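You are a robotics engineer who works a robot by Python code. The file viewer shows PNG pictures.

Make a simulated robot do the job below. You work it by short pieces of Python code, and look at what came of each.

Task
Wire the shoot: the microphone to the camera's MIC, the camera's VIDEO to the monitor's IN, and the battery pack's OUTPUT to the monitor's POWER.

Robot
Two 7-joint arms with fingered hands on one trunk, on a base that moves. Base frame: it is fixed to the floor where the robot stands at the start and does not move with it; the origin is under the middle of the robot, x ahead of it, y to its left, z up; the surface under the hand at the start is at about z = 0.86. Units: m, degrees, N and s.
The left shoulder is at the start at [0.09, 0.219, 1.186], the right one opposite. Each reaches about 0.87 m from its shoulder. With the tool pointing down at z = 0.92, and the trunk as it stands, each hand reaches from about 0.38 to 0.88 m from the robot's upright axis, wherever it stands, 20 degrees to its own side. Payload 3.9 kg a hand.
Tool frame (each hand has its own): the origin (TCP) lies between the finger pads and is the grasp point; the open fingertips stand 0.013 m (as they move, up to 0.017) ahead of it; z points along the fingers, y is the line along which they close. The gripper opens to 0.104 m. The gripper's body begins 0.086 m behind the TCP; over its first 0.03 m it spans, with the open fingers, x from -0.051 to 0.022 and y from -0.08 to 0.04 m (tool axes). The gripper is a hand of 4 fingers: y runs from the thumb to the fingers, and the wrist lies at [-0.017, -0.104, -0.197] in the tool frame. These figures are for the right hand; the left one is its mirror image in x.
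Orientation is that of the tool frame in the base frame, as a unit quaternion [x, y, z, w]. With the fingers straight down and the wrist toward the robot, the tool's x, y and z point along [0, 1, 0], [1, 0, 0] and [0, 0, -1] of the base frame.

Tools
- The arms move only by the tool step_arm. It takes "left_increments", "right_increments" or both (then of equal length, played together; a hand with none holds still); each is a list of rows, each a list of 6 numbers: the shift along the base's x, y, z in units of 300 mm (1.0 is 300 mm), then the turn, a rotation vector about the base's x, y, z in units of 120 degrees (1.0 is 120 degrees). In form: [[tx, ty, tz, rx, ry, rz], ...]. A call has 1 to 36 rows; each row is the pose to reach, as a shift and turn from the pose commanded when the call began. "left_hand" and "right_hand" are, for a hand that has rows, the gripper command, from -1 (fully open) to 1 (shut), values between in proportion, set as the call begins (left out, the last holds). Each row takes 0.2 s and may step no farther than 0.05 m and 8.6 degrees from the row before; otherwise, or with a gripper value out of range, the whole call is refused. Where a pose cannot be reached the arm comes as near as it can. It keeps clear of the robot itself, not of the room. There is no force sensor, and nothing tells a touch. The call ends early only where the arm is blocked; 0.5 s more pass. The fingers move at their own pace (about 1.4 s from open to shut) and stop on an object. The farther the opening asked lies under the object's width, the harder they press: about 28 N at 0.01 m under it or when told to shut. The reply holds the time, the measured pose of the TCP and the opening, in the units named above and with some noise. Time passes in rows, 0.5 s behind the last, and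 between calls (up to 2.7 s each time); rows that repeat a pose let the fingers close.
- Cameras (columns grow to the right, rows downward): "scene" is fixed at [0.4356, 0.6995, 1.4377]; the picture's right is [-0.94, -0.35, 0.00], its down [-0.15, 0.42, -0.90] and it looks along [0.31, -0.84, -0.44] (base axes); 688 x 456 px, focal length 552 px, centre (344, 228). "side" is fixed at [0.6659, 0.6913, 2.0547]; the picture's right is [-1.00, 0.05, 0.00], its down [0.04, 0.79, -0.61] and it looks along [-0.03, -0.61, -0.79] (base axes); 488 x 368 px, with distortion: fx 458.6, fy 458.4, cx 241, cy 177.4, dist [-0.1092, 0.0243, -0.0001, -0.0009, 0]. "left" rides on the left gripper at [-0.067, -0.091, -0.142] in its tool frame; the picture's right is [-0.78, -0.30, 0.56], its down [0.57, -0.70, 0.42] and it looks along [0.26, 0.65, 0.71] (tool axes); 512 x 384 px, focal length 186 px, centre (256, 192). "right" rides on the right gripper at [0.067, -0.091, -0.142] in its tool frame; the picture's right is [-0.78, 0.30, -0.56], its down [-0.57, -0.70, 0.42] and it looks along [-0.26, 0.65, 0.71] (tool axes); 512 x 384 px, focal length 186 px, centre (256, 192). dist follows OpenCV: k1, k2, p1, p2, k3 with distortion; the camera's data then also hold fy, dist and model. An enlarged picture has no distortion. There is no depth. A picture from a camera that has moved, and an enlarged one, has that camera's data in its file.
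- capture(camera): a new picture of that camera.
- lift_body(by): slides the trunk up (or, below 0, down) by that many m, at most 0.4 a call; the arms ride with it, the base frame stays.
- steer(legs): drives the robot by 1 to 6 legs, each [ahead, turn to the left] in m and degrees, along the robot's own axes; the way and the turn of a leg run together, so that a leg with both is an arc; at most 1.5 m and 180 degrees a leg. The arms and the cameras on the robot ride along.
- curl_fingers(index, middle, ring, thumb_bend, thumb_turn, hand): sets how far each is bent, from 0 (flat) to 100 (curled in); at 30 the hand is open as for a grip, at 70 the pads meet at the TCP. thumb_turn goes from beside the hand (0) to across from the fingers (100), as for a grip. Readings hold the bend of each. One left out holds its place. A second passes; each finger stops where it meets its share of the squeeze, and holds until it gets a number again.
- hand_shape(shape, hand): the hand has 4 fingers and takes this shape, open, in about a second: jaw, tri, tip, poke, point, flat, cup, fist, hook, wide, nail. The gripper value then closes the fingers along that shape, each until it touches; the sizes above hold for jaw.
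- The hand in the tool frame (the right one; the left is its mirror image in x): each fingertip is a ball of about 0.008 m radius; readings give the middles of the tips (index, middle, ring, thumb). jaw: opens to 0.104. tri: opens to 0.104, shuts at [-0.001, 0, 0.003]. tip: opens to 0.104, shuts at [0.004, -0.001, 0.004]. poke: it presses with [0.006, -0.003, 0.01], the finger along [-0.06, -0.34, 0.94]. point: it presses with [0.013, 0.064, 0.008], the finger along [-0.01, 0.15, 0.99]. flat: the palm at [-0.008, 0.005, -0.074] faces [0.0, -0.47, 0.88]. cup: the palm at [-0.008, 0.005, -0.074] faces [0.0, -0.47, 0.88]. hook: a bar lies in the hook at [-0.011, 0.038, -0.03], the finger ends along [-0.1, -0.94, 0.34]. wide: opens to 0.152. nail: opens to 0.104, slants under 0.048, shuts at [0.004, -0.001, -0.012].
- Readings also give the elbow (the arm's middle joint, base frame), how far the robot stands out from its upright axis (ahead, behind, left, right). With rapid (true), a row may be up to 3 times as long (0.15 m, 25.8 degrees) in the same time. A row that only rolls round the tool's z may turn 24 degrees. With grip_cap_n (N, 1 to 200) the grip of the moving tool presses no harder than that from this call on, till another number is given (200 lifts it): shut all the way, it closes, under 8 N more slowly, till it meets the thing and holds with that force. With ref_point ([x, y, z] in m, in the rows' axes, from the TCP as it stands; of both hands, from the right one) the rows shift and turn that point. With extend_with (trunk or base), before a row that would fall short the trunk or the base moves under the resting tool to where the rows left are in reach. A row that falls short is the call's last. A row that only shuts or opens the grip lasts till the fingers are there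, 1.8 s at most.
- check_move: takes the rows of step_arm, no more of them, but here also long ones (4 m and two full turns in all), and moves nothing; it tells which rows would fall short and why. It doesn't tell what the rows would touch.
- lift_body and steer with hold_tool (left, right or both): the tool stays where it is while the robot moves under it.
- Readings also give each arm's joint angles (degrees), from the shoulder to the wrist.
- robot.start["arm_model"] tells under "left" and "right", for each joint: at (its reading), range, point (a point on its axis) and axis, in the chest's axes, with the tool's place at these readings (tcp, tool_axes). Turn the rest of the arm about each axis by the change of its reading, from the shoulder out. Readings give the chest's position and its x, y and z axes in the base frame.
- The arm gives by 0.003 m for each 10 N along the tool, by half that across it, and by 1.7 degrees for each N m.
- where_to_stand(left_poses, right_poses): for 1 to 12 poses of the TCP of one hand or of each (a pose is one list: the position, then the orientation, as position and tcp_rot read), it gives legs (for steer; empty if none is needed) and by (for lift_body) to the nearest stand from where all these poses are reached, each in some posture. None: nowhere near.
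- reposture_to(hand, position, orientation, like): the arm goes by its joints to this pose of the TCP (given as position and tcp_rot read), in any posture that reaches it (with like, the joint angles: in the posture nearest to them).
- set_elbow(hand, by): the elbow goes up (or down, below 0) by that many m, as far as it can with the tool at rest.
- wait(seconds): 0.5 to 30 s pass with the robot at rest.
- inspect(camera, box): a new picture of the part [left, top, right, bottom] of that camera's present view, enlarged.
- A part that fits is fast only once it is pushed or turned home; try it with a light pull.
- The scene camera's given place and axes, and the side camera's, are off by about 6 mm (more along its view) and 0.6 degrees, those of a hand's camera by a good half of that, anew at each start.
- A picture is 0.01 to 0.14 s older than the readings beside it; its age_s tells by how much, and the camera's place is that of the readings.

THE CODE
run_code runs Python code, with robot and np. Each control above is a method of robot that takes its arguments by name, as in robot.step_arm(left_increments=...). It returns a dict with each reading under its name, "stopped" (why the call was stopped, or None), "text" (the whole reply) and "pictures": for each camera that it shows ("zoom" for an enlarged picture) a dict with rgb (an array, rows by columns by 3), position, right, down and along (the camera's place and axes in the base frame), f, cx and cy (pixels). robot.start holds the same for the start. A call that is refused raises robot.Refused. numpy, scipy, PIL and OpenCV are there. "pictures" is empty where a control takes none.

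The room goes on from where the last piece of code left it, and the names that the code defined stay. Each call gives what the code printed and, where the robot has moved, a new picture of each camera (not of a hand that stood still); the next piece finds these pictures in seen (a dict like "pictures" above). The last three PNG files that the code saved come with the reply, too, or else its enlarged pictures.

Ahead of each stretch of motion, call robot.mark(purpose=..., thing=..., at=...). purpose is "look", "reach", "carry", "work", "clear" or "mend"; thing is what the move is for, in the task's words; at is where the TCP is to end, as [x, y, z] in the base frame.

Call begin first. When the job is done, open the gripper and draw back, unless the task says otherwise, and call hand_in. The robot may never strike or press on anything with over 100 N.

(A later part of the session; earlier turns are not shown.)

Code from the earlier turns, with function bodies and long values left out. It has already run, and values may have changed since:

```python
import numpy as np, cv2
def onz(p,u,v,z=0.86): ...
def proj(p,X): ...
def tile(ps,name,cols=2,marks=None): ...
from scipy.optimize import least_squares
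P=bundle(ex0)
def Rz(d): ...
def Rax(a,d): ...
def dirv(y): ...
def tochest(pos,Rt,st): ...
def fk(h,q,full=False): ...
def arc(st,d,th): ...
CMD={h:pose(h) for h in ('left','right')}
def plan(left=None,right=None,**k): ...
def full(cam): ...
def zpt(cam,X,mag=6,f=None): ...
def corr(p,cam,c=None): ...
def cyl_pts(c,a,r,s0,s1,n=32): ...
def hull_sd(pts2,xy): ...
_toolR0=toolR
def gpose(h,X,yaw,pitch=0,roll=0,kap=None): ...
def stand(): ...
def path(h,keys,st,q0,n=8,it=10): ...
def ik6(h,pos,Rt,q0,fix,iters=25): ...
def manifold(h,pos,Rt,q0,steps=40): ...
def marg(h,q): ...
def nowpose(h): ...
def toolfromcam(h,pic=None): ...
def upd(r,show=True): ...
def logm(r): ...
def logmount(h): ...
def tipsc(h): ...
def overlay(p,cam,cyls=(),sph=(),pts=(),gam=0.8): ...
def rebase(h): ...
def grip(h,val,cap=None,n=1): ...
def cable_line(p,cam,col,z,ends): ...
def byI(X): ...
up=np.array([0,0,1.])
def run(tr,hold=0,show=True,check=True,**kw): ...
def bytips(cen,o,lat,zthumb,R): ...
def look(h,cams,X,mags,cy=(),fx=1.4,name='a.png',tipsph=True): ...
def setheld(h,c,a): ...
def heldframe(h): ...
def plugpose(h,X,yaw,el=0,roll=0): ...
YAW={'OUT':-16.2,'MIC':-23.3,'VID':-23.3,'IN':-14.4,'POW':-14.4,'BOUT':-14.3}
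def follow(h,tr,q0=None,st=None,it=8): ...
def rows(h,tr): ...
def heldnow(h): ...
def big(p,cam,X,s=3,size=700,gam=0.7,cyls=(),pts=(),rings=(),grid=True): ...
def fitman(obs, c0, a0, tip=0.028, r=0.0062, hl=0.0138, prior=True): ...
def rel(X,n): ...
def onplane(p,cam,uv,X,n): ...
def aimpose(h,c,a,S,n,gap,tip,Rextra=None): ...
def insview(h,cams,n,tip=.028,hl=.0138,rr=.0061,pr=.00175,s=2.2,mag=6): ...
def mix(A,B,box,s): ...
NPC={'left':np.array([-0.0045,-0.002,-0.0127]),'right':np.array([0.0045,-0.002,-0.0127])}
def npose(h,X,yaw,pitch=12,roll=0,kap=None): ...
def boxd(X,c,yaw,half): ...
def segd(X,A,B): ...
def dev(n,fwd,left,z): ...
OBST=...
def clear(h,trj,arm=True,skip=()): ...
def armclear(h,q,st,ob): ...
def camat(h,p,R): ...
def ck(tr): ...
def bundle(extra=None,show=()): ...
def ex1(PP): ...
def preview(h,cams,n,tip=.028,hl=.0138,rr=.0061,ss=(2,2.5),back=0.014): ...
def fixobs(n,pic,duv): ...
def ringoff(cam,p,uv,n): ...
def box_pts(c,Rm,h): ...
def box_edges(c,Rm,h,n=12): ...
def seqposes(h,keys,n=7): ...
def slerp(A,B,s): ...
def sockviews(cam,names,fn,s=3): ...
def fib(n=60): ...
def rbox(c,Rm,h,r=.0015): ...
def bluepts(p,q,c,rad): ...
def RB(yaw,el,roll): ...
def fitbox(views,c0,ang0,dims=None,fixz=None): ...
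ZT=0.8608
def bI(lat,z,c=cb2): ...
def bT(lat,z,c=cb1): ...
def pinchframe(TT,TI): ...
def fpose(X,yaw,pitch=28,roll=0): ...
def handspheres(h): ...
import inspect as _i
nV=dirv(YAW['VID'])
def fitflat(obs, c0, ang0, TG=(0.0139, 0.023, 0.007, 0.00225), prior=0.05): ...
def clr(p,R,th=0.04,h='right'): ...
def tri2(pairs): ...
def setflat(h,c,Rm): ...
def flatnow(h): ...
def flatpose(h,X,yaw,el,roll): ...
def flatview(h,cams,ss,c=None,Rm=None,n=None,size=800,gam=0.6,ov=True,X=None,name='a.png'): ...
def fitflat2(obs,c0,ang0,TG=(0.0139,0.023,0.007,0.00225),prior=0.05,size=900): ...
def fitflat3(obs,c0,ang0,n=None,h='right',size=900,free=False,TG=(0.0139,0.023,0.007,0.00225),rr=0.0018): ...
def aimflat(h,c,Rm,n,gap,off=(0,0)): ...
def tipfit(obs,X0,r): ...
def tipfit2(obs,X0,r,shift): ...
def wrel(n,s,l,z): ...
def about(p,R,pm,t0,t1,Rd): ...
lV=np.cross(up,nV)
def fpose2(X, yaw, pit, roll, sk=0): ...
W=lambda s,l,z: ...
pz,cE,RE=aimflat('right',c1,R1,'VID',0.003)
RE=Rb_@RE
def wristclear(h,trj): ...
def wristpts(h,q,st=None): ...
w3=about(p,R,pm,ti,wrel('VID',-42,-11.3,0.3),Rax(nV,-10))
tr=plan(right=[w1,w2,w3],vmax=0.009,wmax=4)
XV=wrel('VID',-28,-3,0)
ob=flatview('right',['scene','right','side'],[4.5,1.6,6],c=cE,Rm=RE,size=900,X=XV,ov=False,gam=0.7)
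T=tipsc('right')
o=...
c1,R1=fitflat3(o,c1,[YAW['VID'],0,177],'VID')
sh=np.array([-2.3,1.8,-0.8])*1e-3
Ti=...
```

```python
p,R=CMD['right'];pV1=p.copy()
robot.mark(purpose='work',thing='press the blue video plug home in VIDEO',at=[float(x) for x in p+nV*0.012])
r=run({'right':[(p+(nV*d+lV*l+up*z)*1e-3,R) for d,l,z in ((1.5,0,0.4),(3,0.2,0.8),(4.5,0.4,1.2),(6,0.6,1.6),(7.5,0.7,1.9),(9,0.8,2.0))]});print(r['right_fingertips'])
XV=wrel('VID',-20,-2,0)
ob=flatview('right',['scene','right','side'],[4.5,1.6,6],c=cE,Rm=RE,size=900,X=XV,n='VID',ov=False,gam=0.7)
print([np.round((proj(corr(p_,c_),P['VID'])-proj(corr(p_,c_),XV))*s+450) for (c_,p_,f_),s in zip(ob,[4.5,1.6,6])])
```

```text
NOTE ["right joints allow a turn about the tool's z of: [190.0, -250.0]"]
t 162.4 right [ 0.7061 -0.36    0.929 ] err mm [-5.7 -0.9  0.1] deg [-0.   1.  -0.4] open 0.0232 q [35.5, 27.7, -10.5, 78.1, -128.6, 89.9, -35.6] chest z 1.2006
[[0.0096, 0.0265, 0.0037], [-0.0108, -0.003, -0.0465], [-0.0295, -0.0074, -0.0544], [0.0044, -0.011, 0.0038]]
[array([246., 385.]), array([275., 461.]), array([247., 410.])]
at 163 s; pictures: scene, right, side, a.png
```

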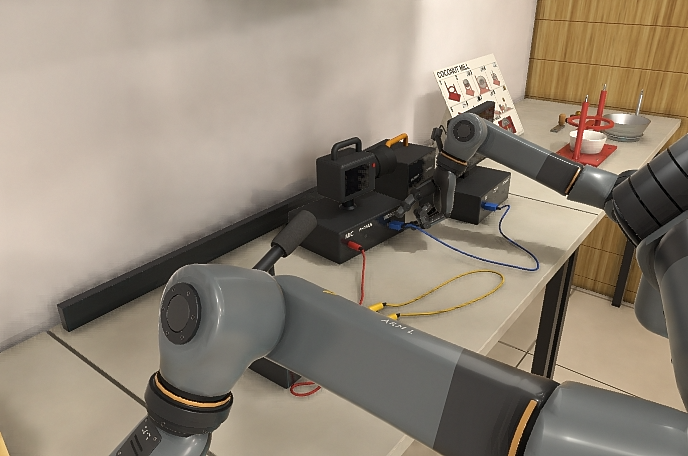

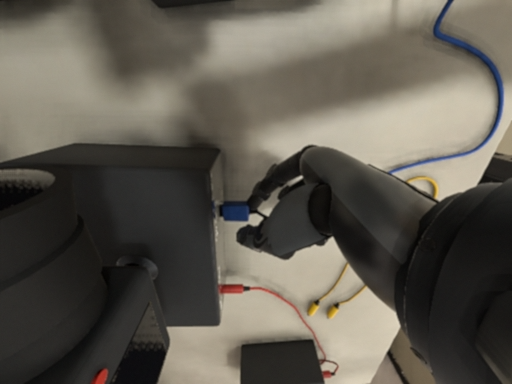

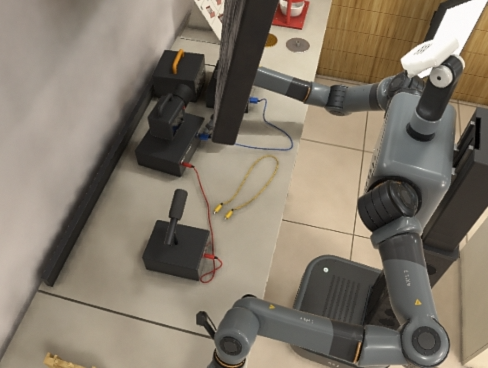

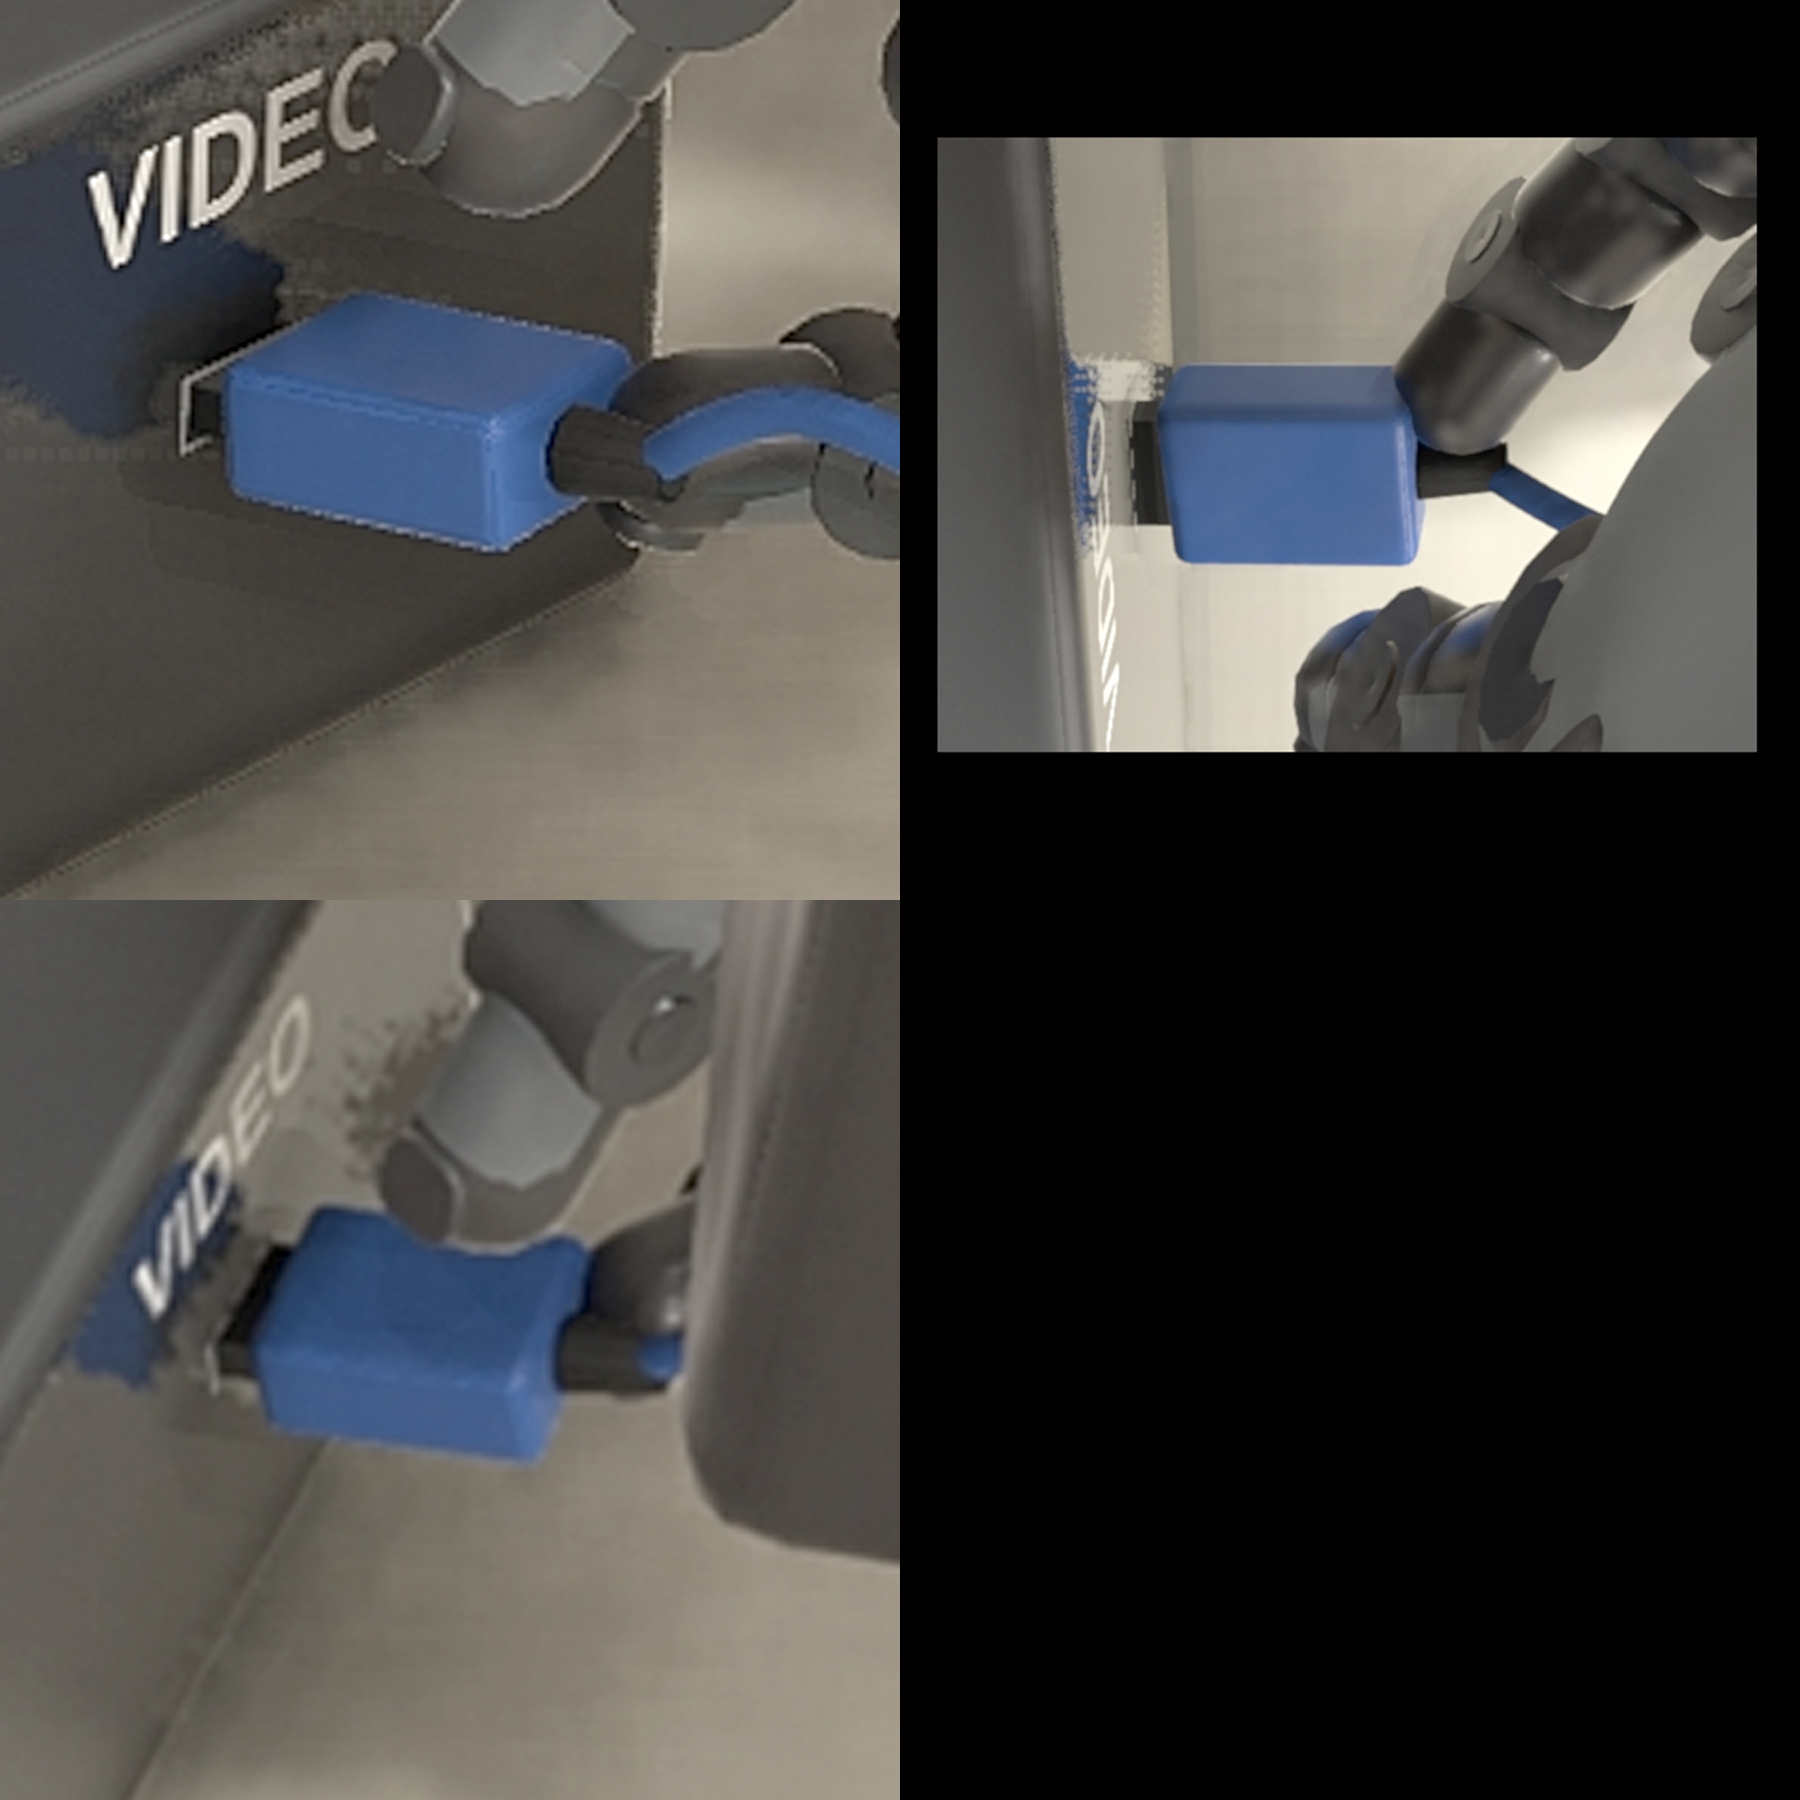

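```python
o=[ob[0]+({'edge':[(227,410),(230,470),(265,501),(370,525),(475,547),(535,536),(270,347),(330,308),(420,300),(580,334)]},),
   ob[1]+({'edge':[(1200,366),(1290,367),(1380,368),(1422,500),(1395,566),(1300,564),(1205,563),(1172,520),(1160,420)]},),
   ob[2]+({'edge':[(260,1385),(280,1290),(305,1235),(300,1432),(410,1448),(505,1461),(552,1430),(355,1209),(565,1241)]},)]
c1,R1=fitflat3(o,c1,[YAW['VID'],-6,177],'VID');rr_=rel(c1-R1[:,0]*0.0138,'VID');print(rel(c1,'VID'),'rear',rr_)
p,R=CMD['right'];dz=-(rr_[2]-0.2);dl=-(rr_[1]-0.7)
r=run({'right':[(p+(nV*d+lV*dl*s+up*dz*s)*1e-3,R) for d,s in ((0.3,0.3),(0.8,0.6),(1.5,0.85),(2.3,1),(3.2,1))]});print(r['right_fingertips'])
ob=flatview('right',['scene','right','side'],[4.5,1.6,6],c=cE,Rm=RE,size=900,X=XV,n='VID',ov=False,gam=0.7)
```

```text
[ 0.7223 -0.3666  0.9015] [-18.9  -5.3 179.2] camshift [-4.3  1.3  0.7] dims [ 0.   -0.01 -0.  ] 
res [-0.24 -0.17  0.03 -0.01 -0.2   0.43 -0.02  0.14  0.12  0.23  0.   -0.06
 -0.12  0.04 -0.01 -0.1  -0.08  0.12 -0.03  0.11  0.13  0.07 -0.05 -0.08
 -0.19 -0.2  -0.39 -0.52  0.01 -0.04  0.03 -0.43  0.13  0.07  0.02 -0.14
 -0.04]
sd [0.11 0.29 0.22 0.51 0.53 0.92]
tip rel [4.5 0.5 0.3]
[-18.3  -1.3   2.4] rear [-32.   -2.3   3.7]
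NOTE ["right joints allow a turn about the tool's z of: [190.0, -250.0]"]
t 164.1 right [ 0.7105 -0.3585  0.9237] err mm [-5.4 -0.9 -1.7] deg [ 0.   1.2 -0.4] open 0.0244 q [36.0, 27.3, -10.9, 76.9, -128.9, 89.3, -35.8] chest z 1.2006
[[0.0093, 0.0277, 0.0038], [-0.0108, -0.003, -0.0465], [-0.0295, -0.0074, -0.0544], [0.0044, -0.011, 0.0038]]
at 164 s; pictures: scene, right, side, a.png
```

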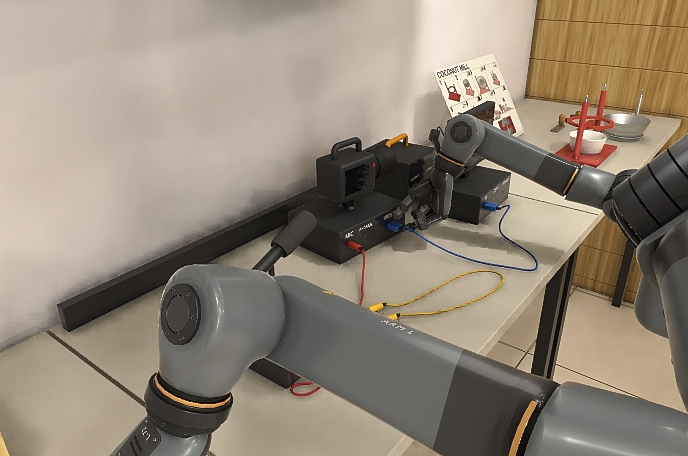

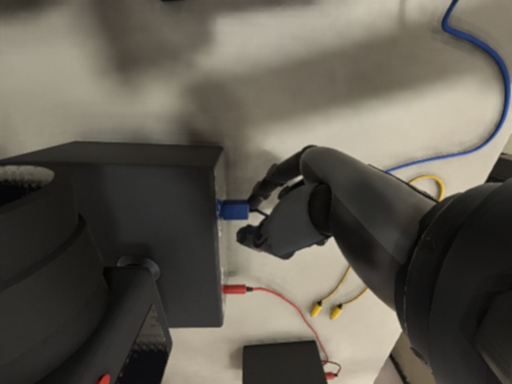

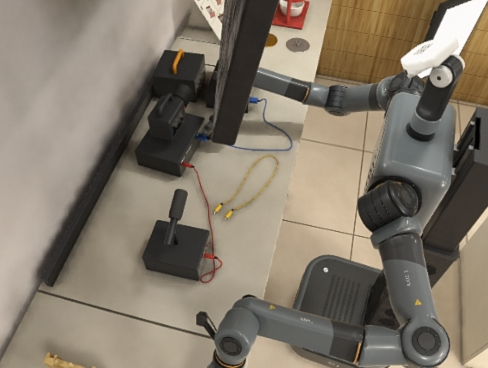

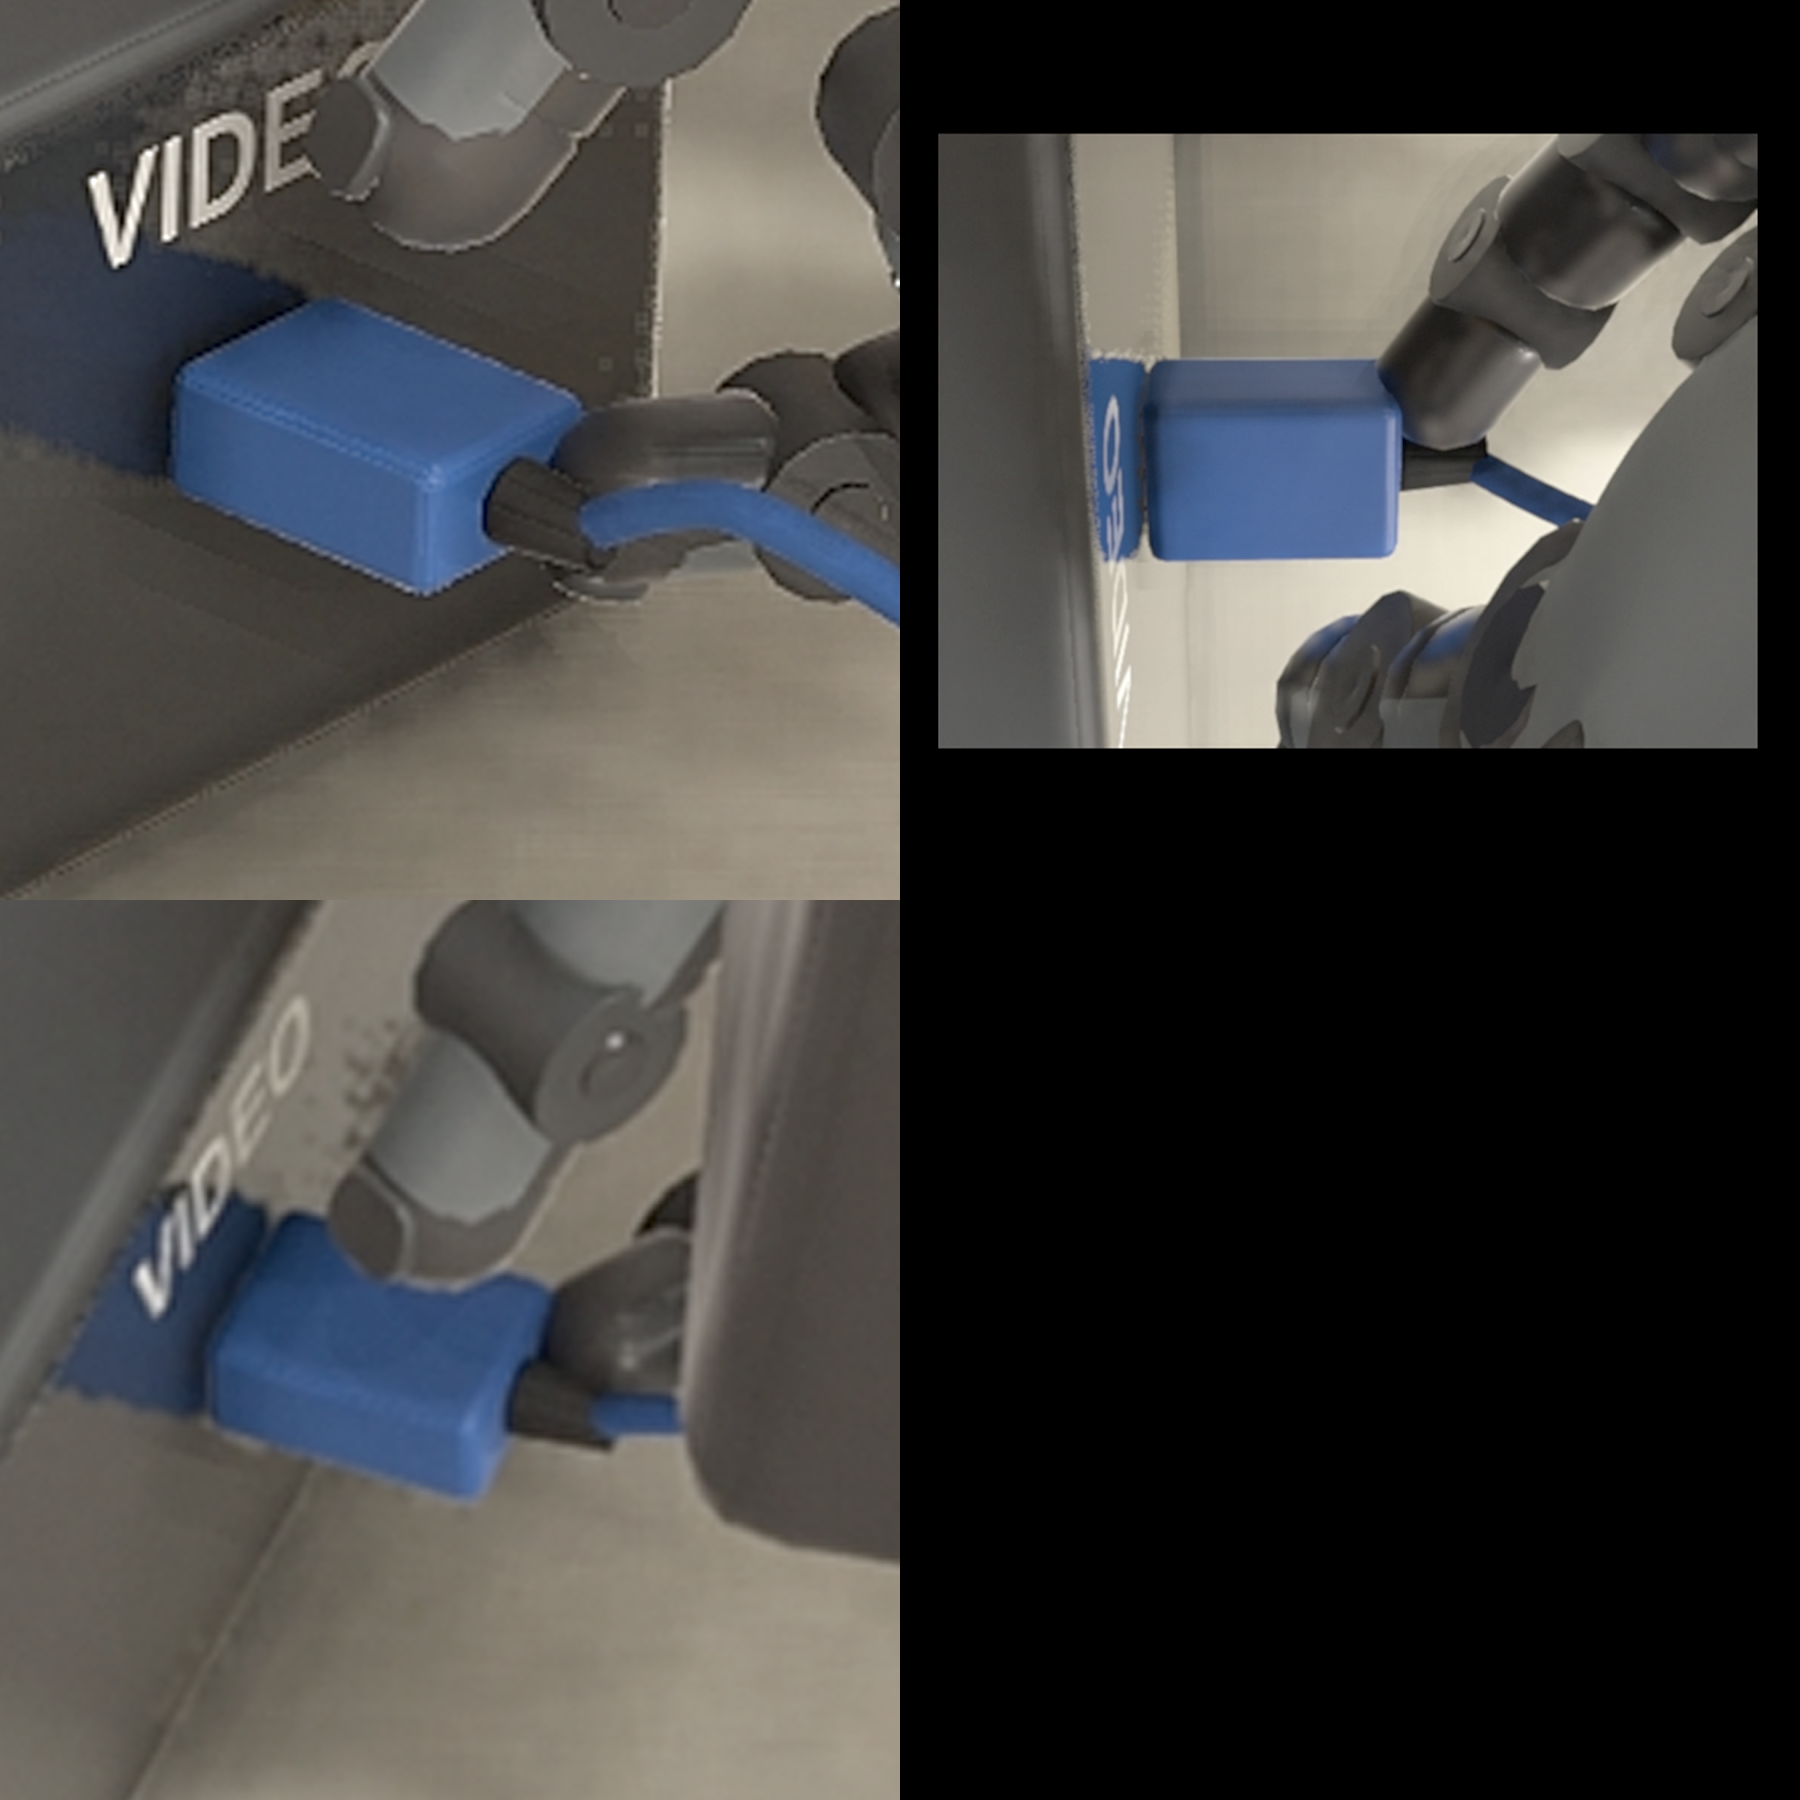

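```python
nB=dirv(YAW['BOUT']);lB=np.cross(up,nB)
import types
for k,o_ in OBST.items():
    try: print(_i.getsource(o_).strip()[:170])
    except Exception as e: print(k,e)
full('scene');full('side')
Xb=wrel('BOUT',30,40,50)
pa=zpt('scene',Xb,4);pb=zpt('side',Xb,4)
def gm(p,s,g=0.55): return cv2.resize(np.clip((np.asarray(p['rgb'])/255.)**g*255,0,255).astype(np.uint8),None,fx=s,fy=s,interpolation=cv2.INTER_CUBIC)
tile([gm(pa,1.4),gm(pb,1.95)],'a.png')
```

```text
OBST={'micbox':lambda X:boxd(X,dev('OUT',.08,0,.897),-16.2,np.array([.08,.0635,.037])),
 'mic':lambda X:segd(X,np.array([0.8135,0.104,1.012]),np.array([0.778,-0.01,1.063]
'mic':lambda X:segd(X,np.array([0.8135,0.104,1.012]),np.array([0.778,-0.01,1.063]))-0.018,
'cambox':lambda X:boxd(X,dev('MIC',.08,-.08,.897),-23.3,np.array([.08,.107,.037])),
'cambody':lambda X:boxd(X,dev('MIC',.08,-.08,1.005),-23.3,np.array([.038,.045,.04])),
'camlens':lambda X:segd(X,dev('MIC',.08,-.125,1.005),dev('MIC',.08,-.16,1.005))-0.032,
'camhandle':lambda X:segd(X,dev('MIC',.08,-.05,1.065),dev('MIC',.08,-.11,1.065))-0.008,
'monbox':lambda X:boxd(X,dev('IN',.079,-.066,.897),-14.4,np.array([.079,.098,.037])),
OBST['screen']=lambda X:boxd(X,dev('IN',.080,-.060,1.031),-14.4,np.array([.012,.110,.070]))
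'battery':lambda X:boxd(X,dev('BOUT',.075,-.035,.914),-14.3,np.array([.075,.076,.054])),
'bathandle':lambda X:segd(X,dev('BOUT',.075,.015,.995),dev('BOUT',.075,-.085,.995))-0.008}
at 164 s; pictures: a.png
```

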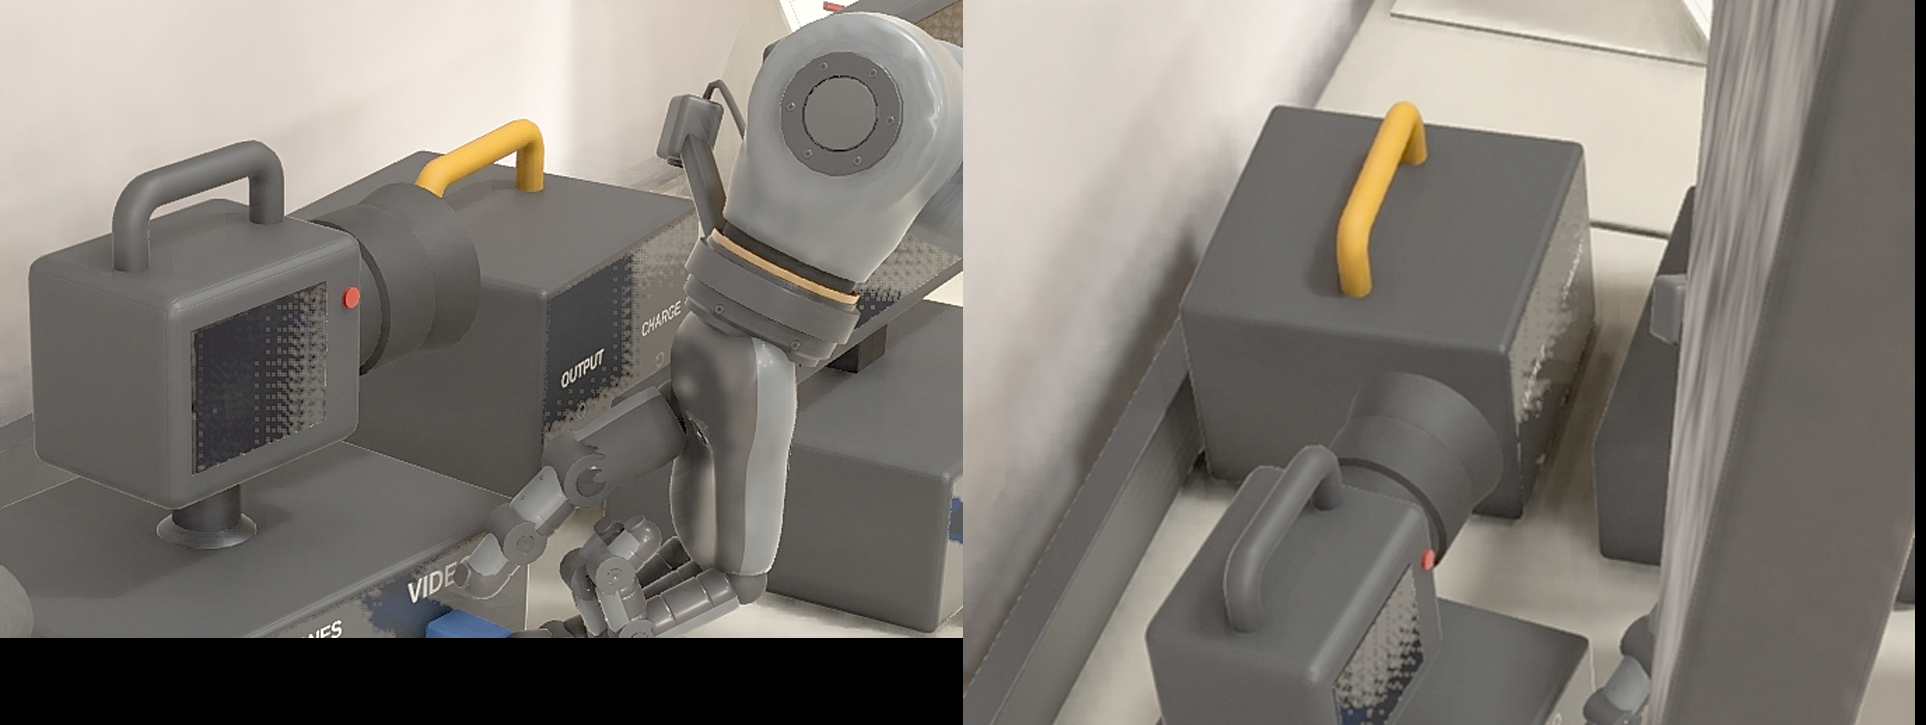

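```python
qa,qb=corr(pa,'scene'),corr(pb,'side')
A_=lambda x,y:np.array([(x+.5)/1.4-.5,(y+.5)/1.4-.5]);B_=lambda x,y:np.array([(x-963+.5)/1.95-.5,(y+.5)/1.95-.5])
ax=-np.cross(up,dirv(-23.3))
ea=np.array([A_(*x) for x in [(405,183),(440,196),(467,228),(480,268),(475,305),(460,330)]]);eb=np.array([B_(*x) for x in [(1400,373),(1440,382),(1475,410),(1498,445),(1501,480)]])
def res(x):
    c=x[:3];out=[]
    for q,e in((qa,ea),(qb,eb)):
        k=q['f']/((c-q['position'])@q['along'])/1000;out+=list(hull_sd(proj(q,cyl_pts(c,ax,x[3],-0.02,0,48)),e)/k)
    return np.array(out)
s=least_squares(res,np.r_[dev('MIC',.08,-.19,1.005),0.032],x_scale=1e-3);print(s.x.round(4),s.fun.round(1),'BOUT rel',rel(s.x[:3],'BOUT'),'MIC rel',rel(s.x[:3],'MIC'))
LENS=s.x
for nm,b in (('bat back-left-bottom',(1210,477)),('bat front-left-bottom',(1521,516)),('strip bottom',(1190,472)),('strip bottom2',(1060,715)),('mon back-left-bottom',(1601,555)),('cam right-front-top',(1588,637))):
    X=onz(qb,*B_(*b),0.933 if 'top' in nm else ZT) if True else None;print(nm,np.round(X,4),rel(np.array(X),'BOUT'))
for nm,b in (('bat top BL',(1182,305)),('bat top BR',(1275,105)),('bat top FR',(1583,143)),('bat top FL',(1506,348))):
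    X=onz(qb,*B_(*b),0.9665);print(nm,np.round(X,4),rel(np.array(X),'BOUT'))
```

```text
[ 0.7829 -0.4704  1.0136  0.0346] [-0.7 -0.2  0.1  0.5 -0.4 -0.7  0.6  0.8 -0.6 -0.4  1.1] BOUT rel [  0.7 154.8 116.3] MIC rel [  78.7 -202.3  114.4]
bat back-left-bottom [ 0.9073 -0.6186  0.8608] [157.8  41.9 -36.5]
bat front-left-bottom [ 0.7544 -0.5828  0.8608] [  0.8  38.8 -36.5]
strip bottom [ 0.9173 -0.6227  0.8608] [168.5  40.4 -36.5]
strip bottom2 [ 0.9679 -0.4609  0.8608] [177.6 209.7 -36.5]
mon back-left-bottom [ 0.7157 -0.5536  0.8608] [-43.9  57.6 -36.5]
cam right-front-top [ 0.719  -0.4266  0.933 ] [-72.1 181.5  35.7]
bat top BL [ 0.9053 -0.621   0.9665] [156.5  39.1  69.2]
bat top BR [ 0.8684 -0.7696  0.9665] [ 157.5 -114.    69.2]
bat top FR [ 0.7166 -0.7319  0.9665] [   1.  -114.9   69.2]
bat top FL [ 0.7536 -0.5827  0.9665] [-0.  38.7 69.2]
at 164 s; pictures: none, as the robot has not moved
```

```python
FLAT=False
MON0=(wrel('BOUT',-124.5,-38,0)[:2],-14.4)     # as first found
MON=[MON0[0]+nB[:2]*0.0014,-15.0]
def setmon(c,yaw):
    MON[0]=np.array(c[:2]);MON[1]=yaw
OBST['monbox']=lambda X:boxd(X,np.r_[MON[0],.897],MON[1],np.array([.079,.097,.037]))
OBST['screen']=lambda X:boxd(X,np.r_[MON[0]+dirv(MON[1]+90)[:2]*0.003,1.031],MON[1],np.array([.012,.111,.070]))
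OBST['battery']=lambda X:boxd(X,wrel('BOUT',78.5,-38,16.5),-14.3,np.array([.0785,.077,.053]))
def cyld(X,c,a,r,h0,h1):
    s=(X-c)@a;rad=np.linalg.norm(X-c-s[:,None]*a,axis=1)-r;ds=np.maximum(h0-s,s-h1)
    return np.where((rad>0)&(ds>0),np.hypot(rad,ds),np.maximum(rad,ds))
axL=ax.copy();OBST['camlens']=lambda X:cyld(X,LENS[:3],axL,0.035,-0.08,0)
print(NPC)
m0=list(MON)
for d,th in ((0.043,0),(0.043,8),(0.06,10)):
    setmon(MON0[0]-nB[:2]*d,-14.4+th)
    for pit,rl in ((12,0),(6,0),(12,10)):
        out=[]
        for s_ in (-30.5,-38,-17.8):
            out.append(clr(*npose('right',wrel('BOUT',s_,0,0),YAW['BOUT'],pit,rl),0.02))
        print(d,th,pit,rl,[{k:v[0] for k,v in o_.items()} for o_ in out])
setmon(*m0)
```

```text
{'left': array([-0.0045, -0.002 , -0.0127]), 'right': array([ 0.0045, -0.002 , -0.0127])}
0.043 0 12 0 [{'monbox': (-0.004, 13), 'battery': (0.015, 6)}, {'monbox': (-0.011, 13)}, {'camlens': (0.02, 20), 'monbox': (0.007, 11), 'battery': (0.002, 6)}]
0.043 0 6 0 [{'camlens': (0.018, 20), 'monbox': (-0.002, 13), 'battery': (0.014, 6)}, {'monbox': (-0.01, 13)}, {'camlens': (0.014, 20), 'monbox': (0.011, 13), 'battery': (0.002, 6)}]
0.043 0 12 10 [{'monbox': (-0.004, 13), 'battery': (0.015, 6)}, {'monbox': (-0.011, 13)}, {'monbox': (0.005, 11), 'battery': (0.002, 6)}]
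0.043 8 12 0 [{'monbox': (-0.002, 13), 'battery': (0.015, 6)}, {'monbox': (-0.01, 13)}, {'camlens': (0.02, 20), 'monbox': (0.009, 11), 'battery': (0.002, 6)}]
0.043 8 6 0 [{'camlens': (0.018, 20), 'monbox': (-0.001, 13), 'battery': (0.014, 6)}, {'monbox': (-0.008, 13)}, {'camlens': (0.014, 20), 'monbox': (0.012, 13), 'battery': (0.002, 6)}]
0.043 8 12 10 [{'monbox': (-0.002, 13), 'battery': (0.015, 6)}, {'monbox': (-0.01, 13)}, {'monbox': (0.006, 11), 'battery': (0.002, 6)}]
0.06 10 12 0 [{'monbox': (0.012, 11), 'battery': (0.015, 6)}, {'monbox': (0.007, 11)}, {'camlens': (0.02, 20), 'battery': (0.002, 6)}]
0.06 10 6 0 [{'camlens': (0.018, 20), 'monbox': (0.016, 13), 'battery': (0.014, 6)}, {'monbox': (0.009, 13)}, {'camlens': (0.014, 20), 'battery': (0.002, 6)}]
0.06 10 12 10 [{'monbox': (0.009, 11), 'battery': (0.015, 6)}, {'monbox': (0.004, 11)}, {'monbox': (0.019, 11), 'battery': (0.002, 6)}]
at 164 s; pictures: none, as the robot has not moved
```

```python
TIh=np.array([0.0088,0.027,0.0035])
def hookpose(X,yaw,pitch=0,roll=0):
    R=_toolR0('right',yaw,pitch,roll);return np.array(X,float)-R@TIh,R
def armpts(h,q,st):
    _,_,pts,axs=fk(h,q,True);W_=Rz(st[2]);pts=pts@W_.T+[st[0],st[1],1.1718+st[3]];axs=axs@W_.T
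    a=axs[5];sg=-1 if h=='right' else 1
    e1=np.cross(a,up);e1/=np.linalg.norm(e1);e2=np.cross(a,e1);th=np.linspace(0,2*np.pi,16,endpoint=False)
    ring=0.038*(np.cos(th)[:,None]*e1+np.sin(th)[:,None]*e2)
    X=np.concatenate([pts[5]+a*s+ring for s in (-0.09,-0.06,-0.03,0,0.04)])
    f=pts[3]-pts[5];L=np.linalg.norm(f);f/=L;g=np.cross(a,f);g/=np.linalg.norm(g)
    Y=[pts[5]+f*t+a*(o*(1 if t<0.2 else max(0,1-(t-0.2)/0.12))+0)+g*w for t in np.arange(0.03,0.25,0.03) for o in (-0.09,-0.05) for w in (-0.035,0,0.035)]
    Z=np.concatenate([pts[5]+f*t+0.05*(np.cos(th)[:,None]*a+np.sin(th)[:,None]*g) for t in np.arange(0.2,L+0.01,0.04)])
    return np.r_[X,Y,Z],pts
def armclr(h,q,st):
    X,pts=armpts(h,q,st);d={k:float(o_(X).min()) for k,o_ in OBST.items()};d['table']=float(X[:,2].min()-ZT);k=min(d,key=d.get);return k,round(d[k],3),pts[3].round(2)
st0=stand()
hk=hookpose(wrel('BOUT',-33,-12,21),YAW['BOUT']-5,0,0)
print(clr(*hk,0.03))
q0=np.array([50.,50,-50,60,-60,70,-60])
for dx,dth,dz in ((0,0,0),(0.05,0,0),(0.08,0,0),(0.08,0,0.05),(0.08,-10,0),(0.11,-10,0)):
    a=arc(st0,dx,dth);st=(a[0],a[1],a[2],st0[3]+dz)
    M=manifold('right',*tochest(*hk,st),q0,steps=22);M=[q for q in M if marg('right',q)>3]
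    print(dx,dth,dz,len(M))
    for q in M[::5]: print('   ',q.round(),armclr('right',q,st))
```

```text
{'monbox': [(-0.003, 6), (-0.003, 5), (0.003, 3)], 'screen': [(0.015, 19), (0.019, 11), (0.021, 17)], 'battery': [(0.02, 2), (0.023, 3), (0.023, 7)]}
0 0 0 0
0.05 0 0 19
    [  99.   35. -140.   40.  -67.   71.  -76.] ('camlens', 0.033, array([ 0.43, -0.42,  1.26]))
    [  90.   40. -112.   40.  -93.   80.  -75.] ('camlens', 0.033, array([ 0.41, -0.44,  1.24]))
    [  80.   42.  -83.   41. -117.   88.  -77.] ('camlens', 0.033, array([ 0.4 , -0.46,  1.2 ]))
    [  70.   40.  -55.   44. -142.   96.  -81.] ('screen', 0.028, array([ 0.39, -0.46,  1.16]))
0.08 0 0 21
    [ 105.   39. -143.   54.  -68.   68.  -70.] ('camlens', 0.033, array([ 0.44, -0.44,  1.3 ]))
    [  94.   47. -116.   54.  -92.   79.  -68.] ('camlens', 0.033, array([ 0.42, -0.47,  1.26]))
    [  81.   50.  -87.   55. -114.   89.  -70.] ('camlens', 0.033, array([ 0.4 , -0.49,  1.22]))
    [  68.   48.  -59.   57. -136.   99.  -76.] ('screen', 0.031, array([ 0.39, -0.5 ,  1.17]))
    [  56.   40.  -33.   60. -160.  106.  -85.] ('screen', 0.018, array([ 0.38, -0.48,  1.11]))
0.08 0 0.05 19
    [  56.   39.  -39.   56. -156.  100.  -81.] ('screen', 0.027, array([ 0.39, -0.48,  1.16]))
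    [  67.   45.  -66.   52. -133.   92.  -73.] ('camlens', 0.033, array([ 0.4 , -0.49,  1.21]))
    [  80.   46.  -95.   50. -110.   83.  -68.] ('camlens', 0.033, array([ 0.41, -0.48,  1.25]))
    [  92.   41. -123.   49.  -87.   73.  -67.] ('camlens', 0.034, array([ 0.43, -0.46,  1.29]))
0.08 -10 0 19
    [ 100.   21. -140.   35.  -64.   73.  -77.] ('camlens', 0.033, array([ 0.42, -0.42,  1.25]))
    [  93.   26. -113.   34.  -91.   80.  -76.] ('camlens', 0.033, array([ 0.41, -0.44,  1.23]))
    [  85.   28.  -85.   36. -117.   88.  -78.] ('camlens', 0.033, array([ 0.4 , -0.45,  1.2 ]))
    [  75.   27.  -58.   39. -143.   95.  -82.] ('screen', 0.028, array([ 0.39, -0.46,  1.17]))
0.11 -10 0 20
    [ 107.   25. -143.   50.  -64.   69.  -71.] ('camlens', 0.033, array([ 0.44, -0.44,  1.29]))
    [  97.   33. -117.   49.  -89.   79.  -69.] ('camlens', 0.033, array([ 0.42, -0.47,  1.26]))
    [  86.   36.  -89.   51. -113.   90.  -70.] ('camlens', 0.033, array([ 0.4 , -0.49,  1.22]))
    [  73.   34.  -62.   53. -137.   99.  -76.] ('screen', 0.031, array([ 0.39, -0.5 ,  1.17]))
at 164 s; pictures: none, as the robot has not moved
```

```python
a=arc(st0,0.08,0);st1=(a[0],a[1],a[2],st0[3])
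m0=list(MON);setmon(MON0[0]-nB[:2]*0.067,-14.4+10)
for nm,ps in (('BOUT pre',npose('right',wrel('BOUT',-42,0,0),YAW['BOUT'],12)),('BOUT in',npose('right',wrel('BOUT',-19,0,0),YAW['BOUT'],12)),('y2',npose('right',[0.649,-0.075,ZT+.0085],53,12))):
    M=manifold('right',*tochest(*ps,st1),q0 if nm!='y2' else np.array([60.,30,-40,100,-100,80,-120]),steps=22);M=[q for q in M if marg('right',q)>3];print(nm,len(M))
    for q in M[::5]: print('   ',q.round(),armclr('right',q,st1))
setmon(*m0)
p,R=CMD['right']
w3=hookpose([0.63,-0.43,1.07],YAW['BOUT']-5,6,0)
wr=[(p-nV*0.02-lV*0.003,R,0.01),(p-nV*0.06+up*0.05,Rax(nV,-30)@R,0.03),w3]
FLAT=True;tr=plan(right=wr,wmax=7);f=clear('right',tr['right']);print(len(tr['right']),ck(tr))
for x in f[::3]+[f[-1]]: print(x[0].round(),armclr('right',x[0],st0))
d_=dirv(st0[2])*0.08;print(clr(w3[0]+d_,w3[1],0.08),armclr('right',f[-1][0],st1))
```

```text
BOUT pre 21
    [  48.   42.  -30.   66. -160.  100.  -68.] ('screen', 0.002, array([ 0.35, -0.49,  1.09]))
    [  60.   51.  -57.   62. -137.   93.  -58.] ('screen', 0.007, array([ 0.36, -0.51,  1.15]))
    [  75.   54.  -85.   60. -117.   83.  -52.] ('screen', 0.027, array([ 0.38, -0.51,  1.2 ]))
    [  90.   51. -114.   59.  -97.   73.  -49.] ('camlens', 0.032, array([ 0.4 , -0.49,  1.25]))
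    [ 101.   42. -141.   59.  -74.   61.  -50.] ('camlens', 0.032, array([ 0.43, -0.45,  1.29]))
BOUT in 20
    [  55.   41.  -36.   57. -157.   96.  -68.] ('screen', -0.005, array([ 0.38, -0.48,  1.11]))
    [  66.   47.  -63.   53. -133.   89.  -59.] ('screen', 0.013, array([ 0.39, -0.49,  1.16]))
    [  79.   48.  -92.   51. -111.   80.  -55.] ('camlens', 0.018, array([ 0.4 , -0.49,  1.21]))
    [  91.   44. -120.   50.  -89.   70.  -53.] ('camlens', 0.018, array([ 0.42, -0.47,  1.24]))
y2 24
    [  56.   14.  -69.  102. -158.  105.  -64.] ('mic', 0.131, array([ 0.44, -0.36,  1.05]))
    [  77.   16.  -85.   99. -137.   94.  -47.] ('mic', 0.12, array([ 0.48, -0.36,  1.15]))
    [ 100.   12. -101.   96. -118.   78.  -34.] ('mic', 0.118, array([ 0.5 , -0.31,  1.25]))
    [ 121.    3. -117.   94.  -98.   58.  -27.] ('mic', 0.118, array([ 0.49, -0.23,  1.33]))
    [ 141.  -10. -129.   94.  -76.   38.  -29.] ('mic', 0.118, array([ 0.45, -0.14,  1.36]))
{'cambox': (0.022, 1, 5), 'screen': (0.034, 2, 0), 'table': (0.028, 2, 3)} min joint margin 16
15 ['every row is in reach']
[  37.   31.  -15.   77. -124.   86.  -34.] ('screen', 0.009, array([ 0.26, -0.42,  1.02]))
[  42.   42.  -30.   86. -120.   86.  -23.] ('screen', 0.058, array([ 0.26, -0.46,  1.06]))
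[  63.   50.  -52.   92. -117.   95.   -9.] ('screen', 0.133, array([ 0.3 , -0.47,  1.16]))
[  85.   53.  -75.   87. -103.   98.  -22.] ('screen', 0.17, array([ 0.32, -0.46,  1.25]))
[105.  52. -97.  82. -94.  99. -41.] ('screen', 0.213, array([ 0.32, -0.44,  1.33]))
[ 112.   51. -106.   80.  -91.   98.  -49.] ('screen', 0.226, array([ 0.32, -0.42,  1.35]))
{'cambody': [(0.076, 6), (0.087, 5), (0.087, 7)], 'camlens': [(0.056, 4), (0.06, 5), (0.066, 3)], 'screen': [(0.052, 2), (0.054, 12), (0.057, 13)]} ('camhandle', 0.195, array([ 0.4 , -0.45,  1.35]))
at 164 s; pictures: scene, side
```

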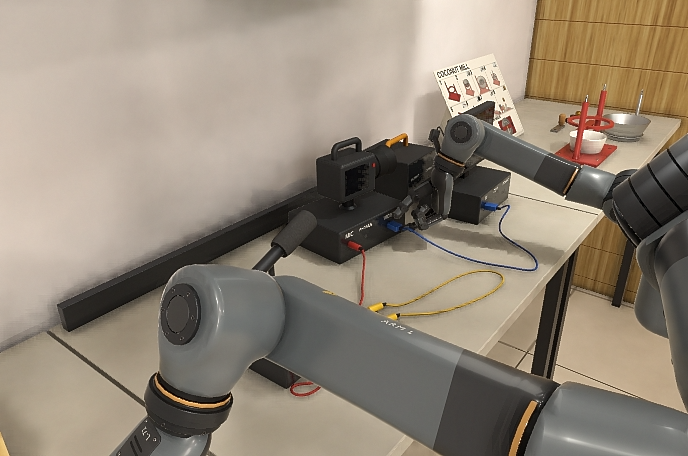

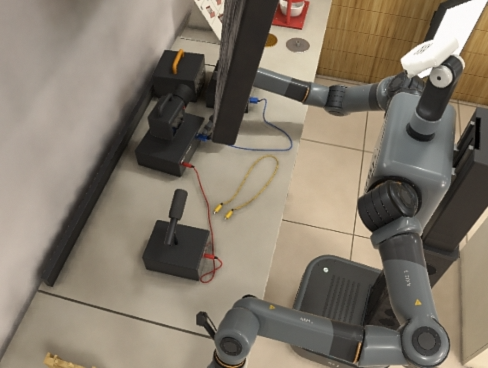

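```python
w3=hookpose([0.625,-0.435,1.03],YAW['BOUT']-5,6,0)
wr=[(p-nV*0.02-lV*0.003,R,0.01),(p-nV*0.06+up*0.045,Rax(nV,-32)@R,0.03),w3]
tr=plan(right=wr,wmax=7);f=clear('right',tr['right']);print(clr(w3[0]+d_,w3[1],0.06))
robot.mark(purpose='clear',thing='blue video plug in VIDEO',at=[float(x) for x in w3[0]])
r=run(tr);print(r['right_elbow'])
ob5=flatview('right',['scene','side'],[5,6],c=c1,Rm=R1,size=700,X=wrel('VID',-12,0,0),ov=False,gam=0.6,name='b.png')
```

```text
{'cambox': (0.022, 1, 5), 'screen': (0.034, 2, 0), 'table': (0.028, 2, 3)} min joint margin 17
{'camlens': [(0.044, 5), (0.047, 4), (0.048, 6)], 'screen': [(0.045, 2), (0.048, 12), (0.05, 3)]}
NOTE ["right joints allow a turn about the tool's z of: [230.0, -110.0]"]
t 167.7 right [ 0.6252 -0.407   1.0316] err mm [-0.1 -0.5 -1. ] deg [-0.3  0.5 -0.1] open 0.0197 q [85.6, 51.7, -72.6, 82.7, -116.1, 112.9, -50.6] chest z 1.1964
[0.3286, -0.46, 1.2449]
at 168 s; pictures: scene, right, side, b.png
```

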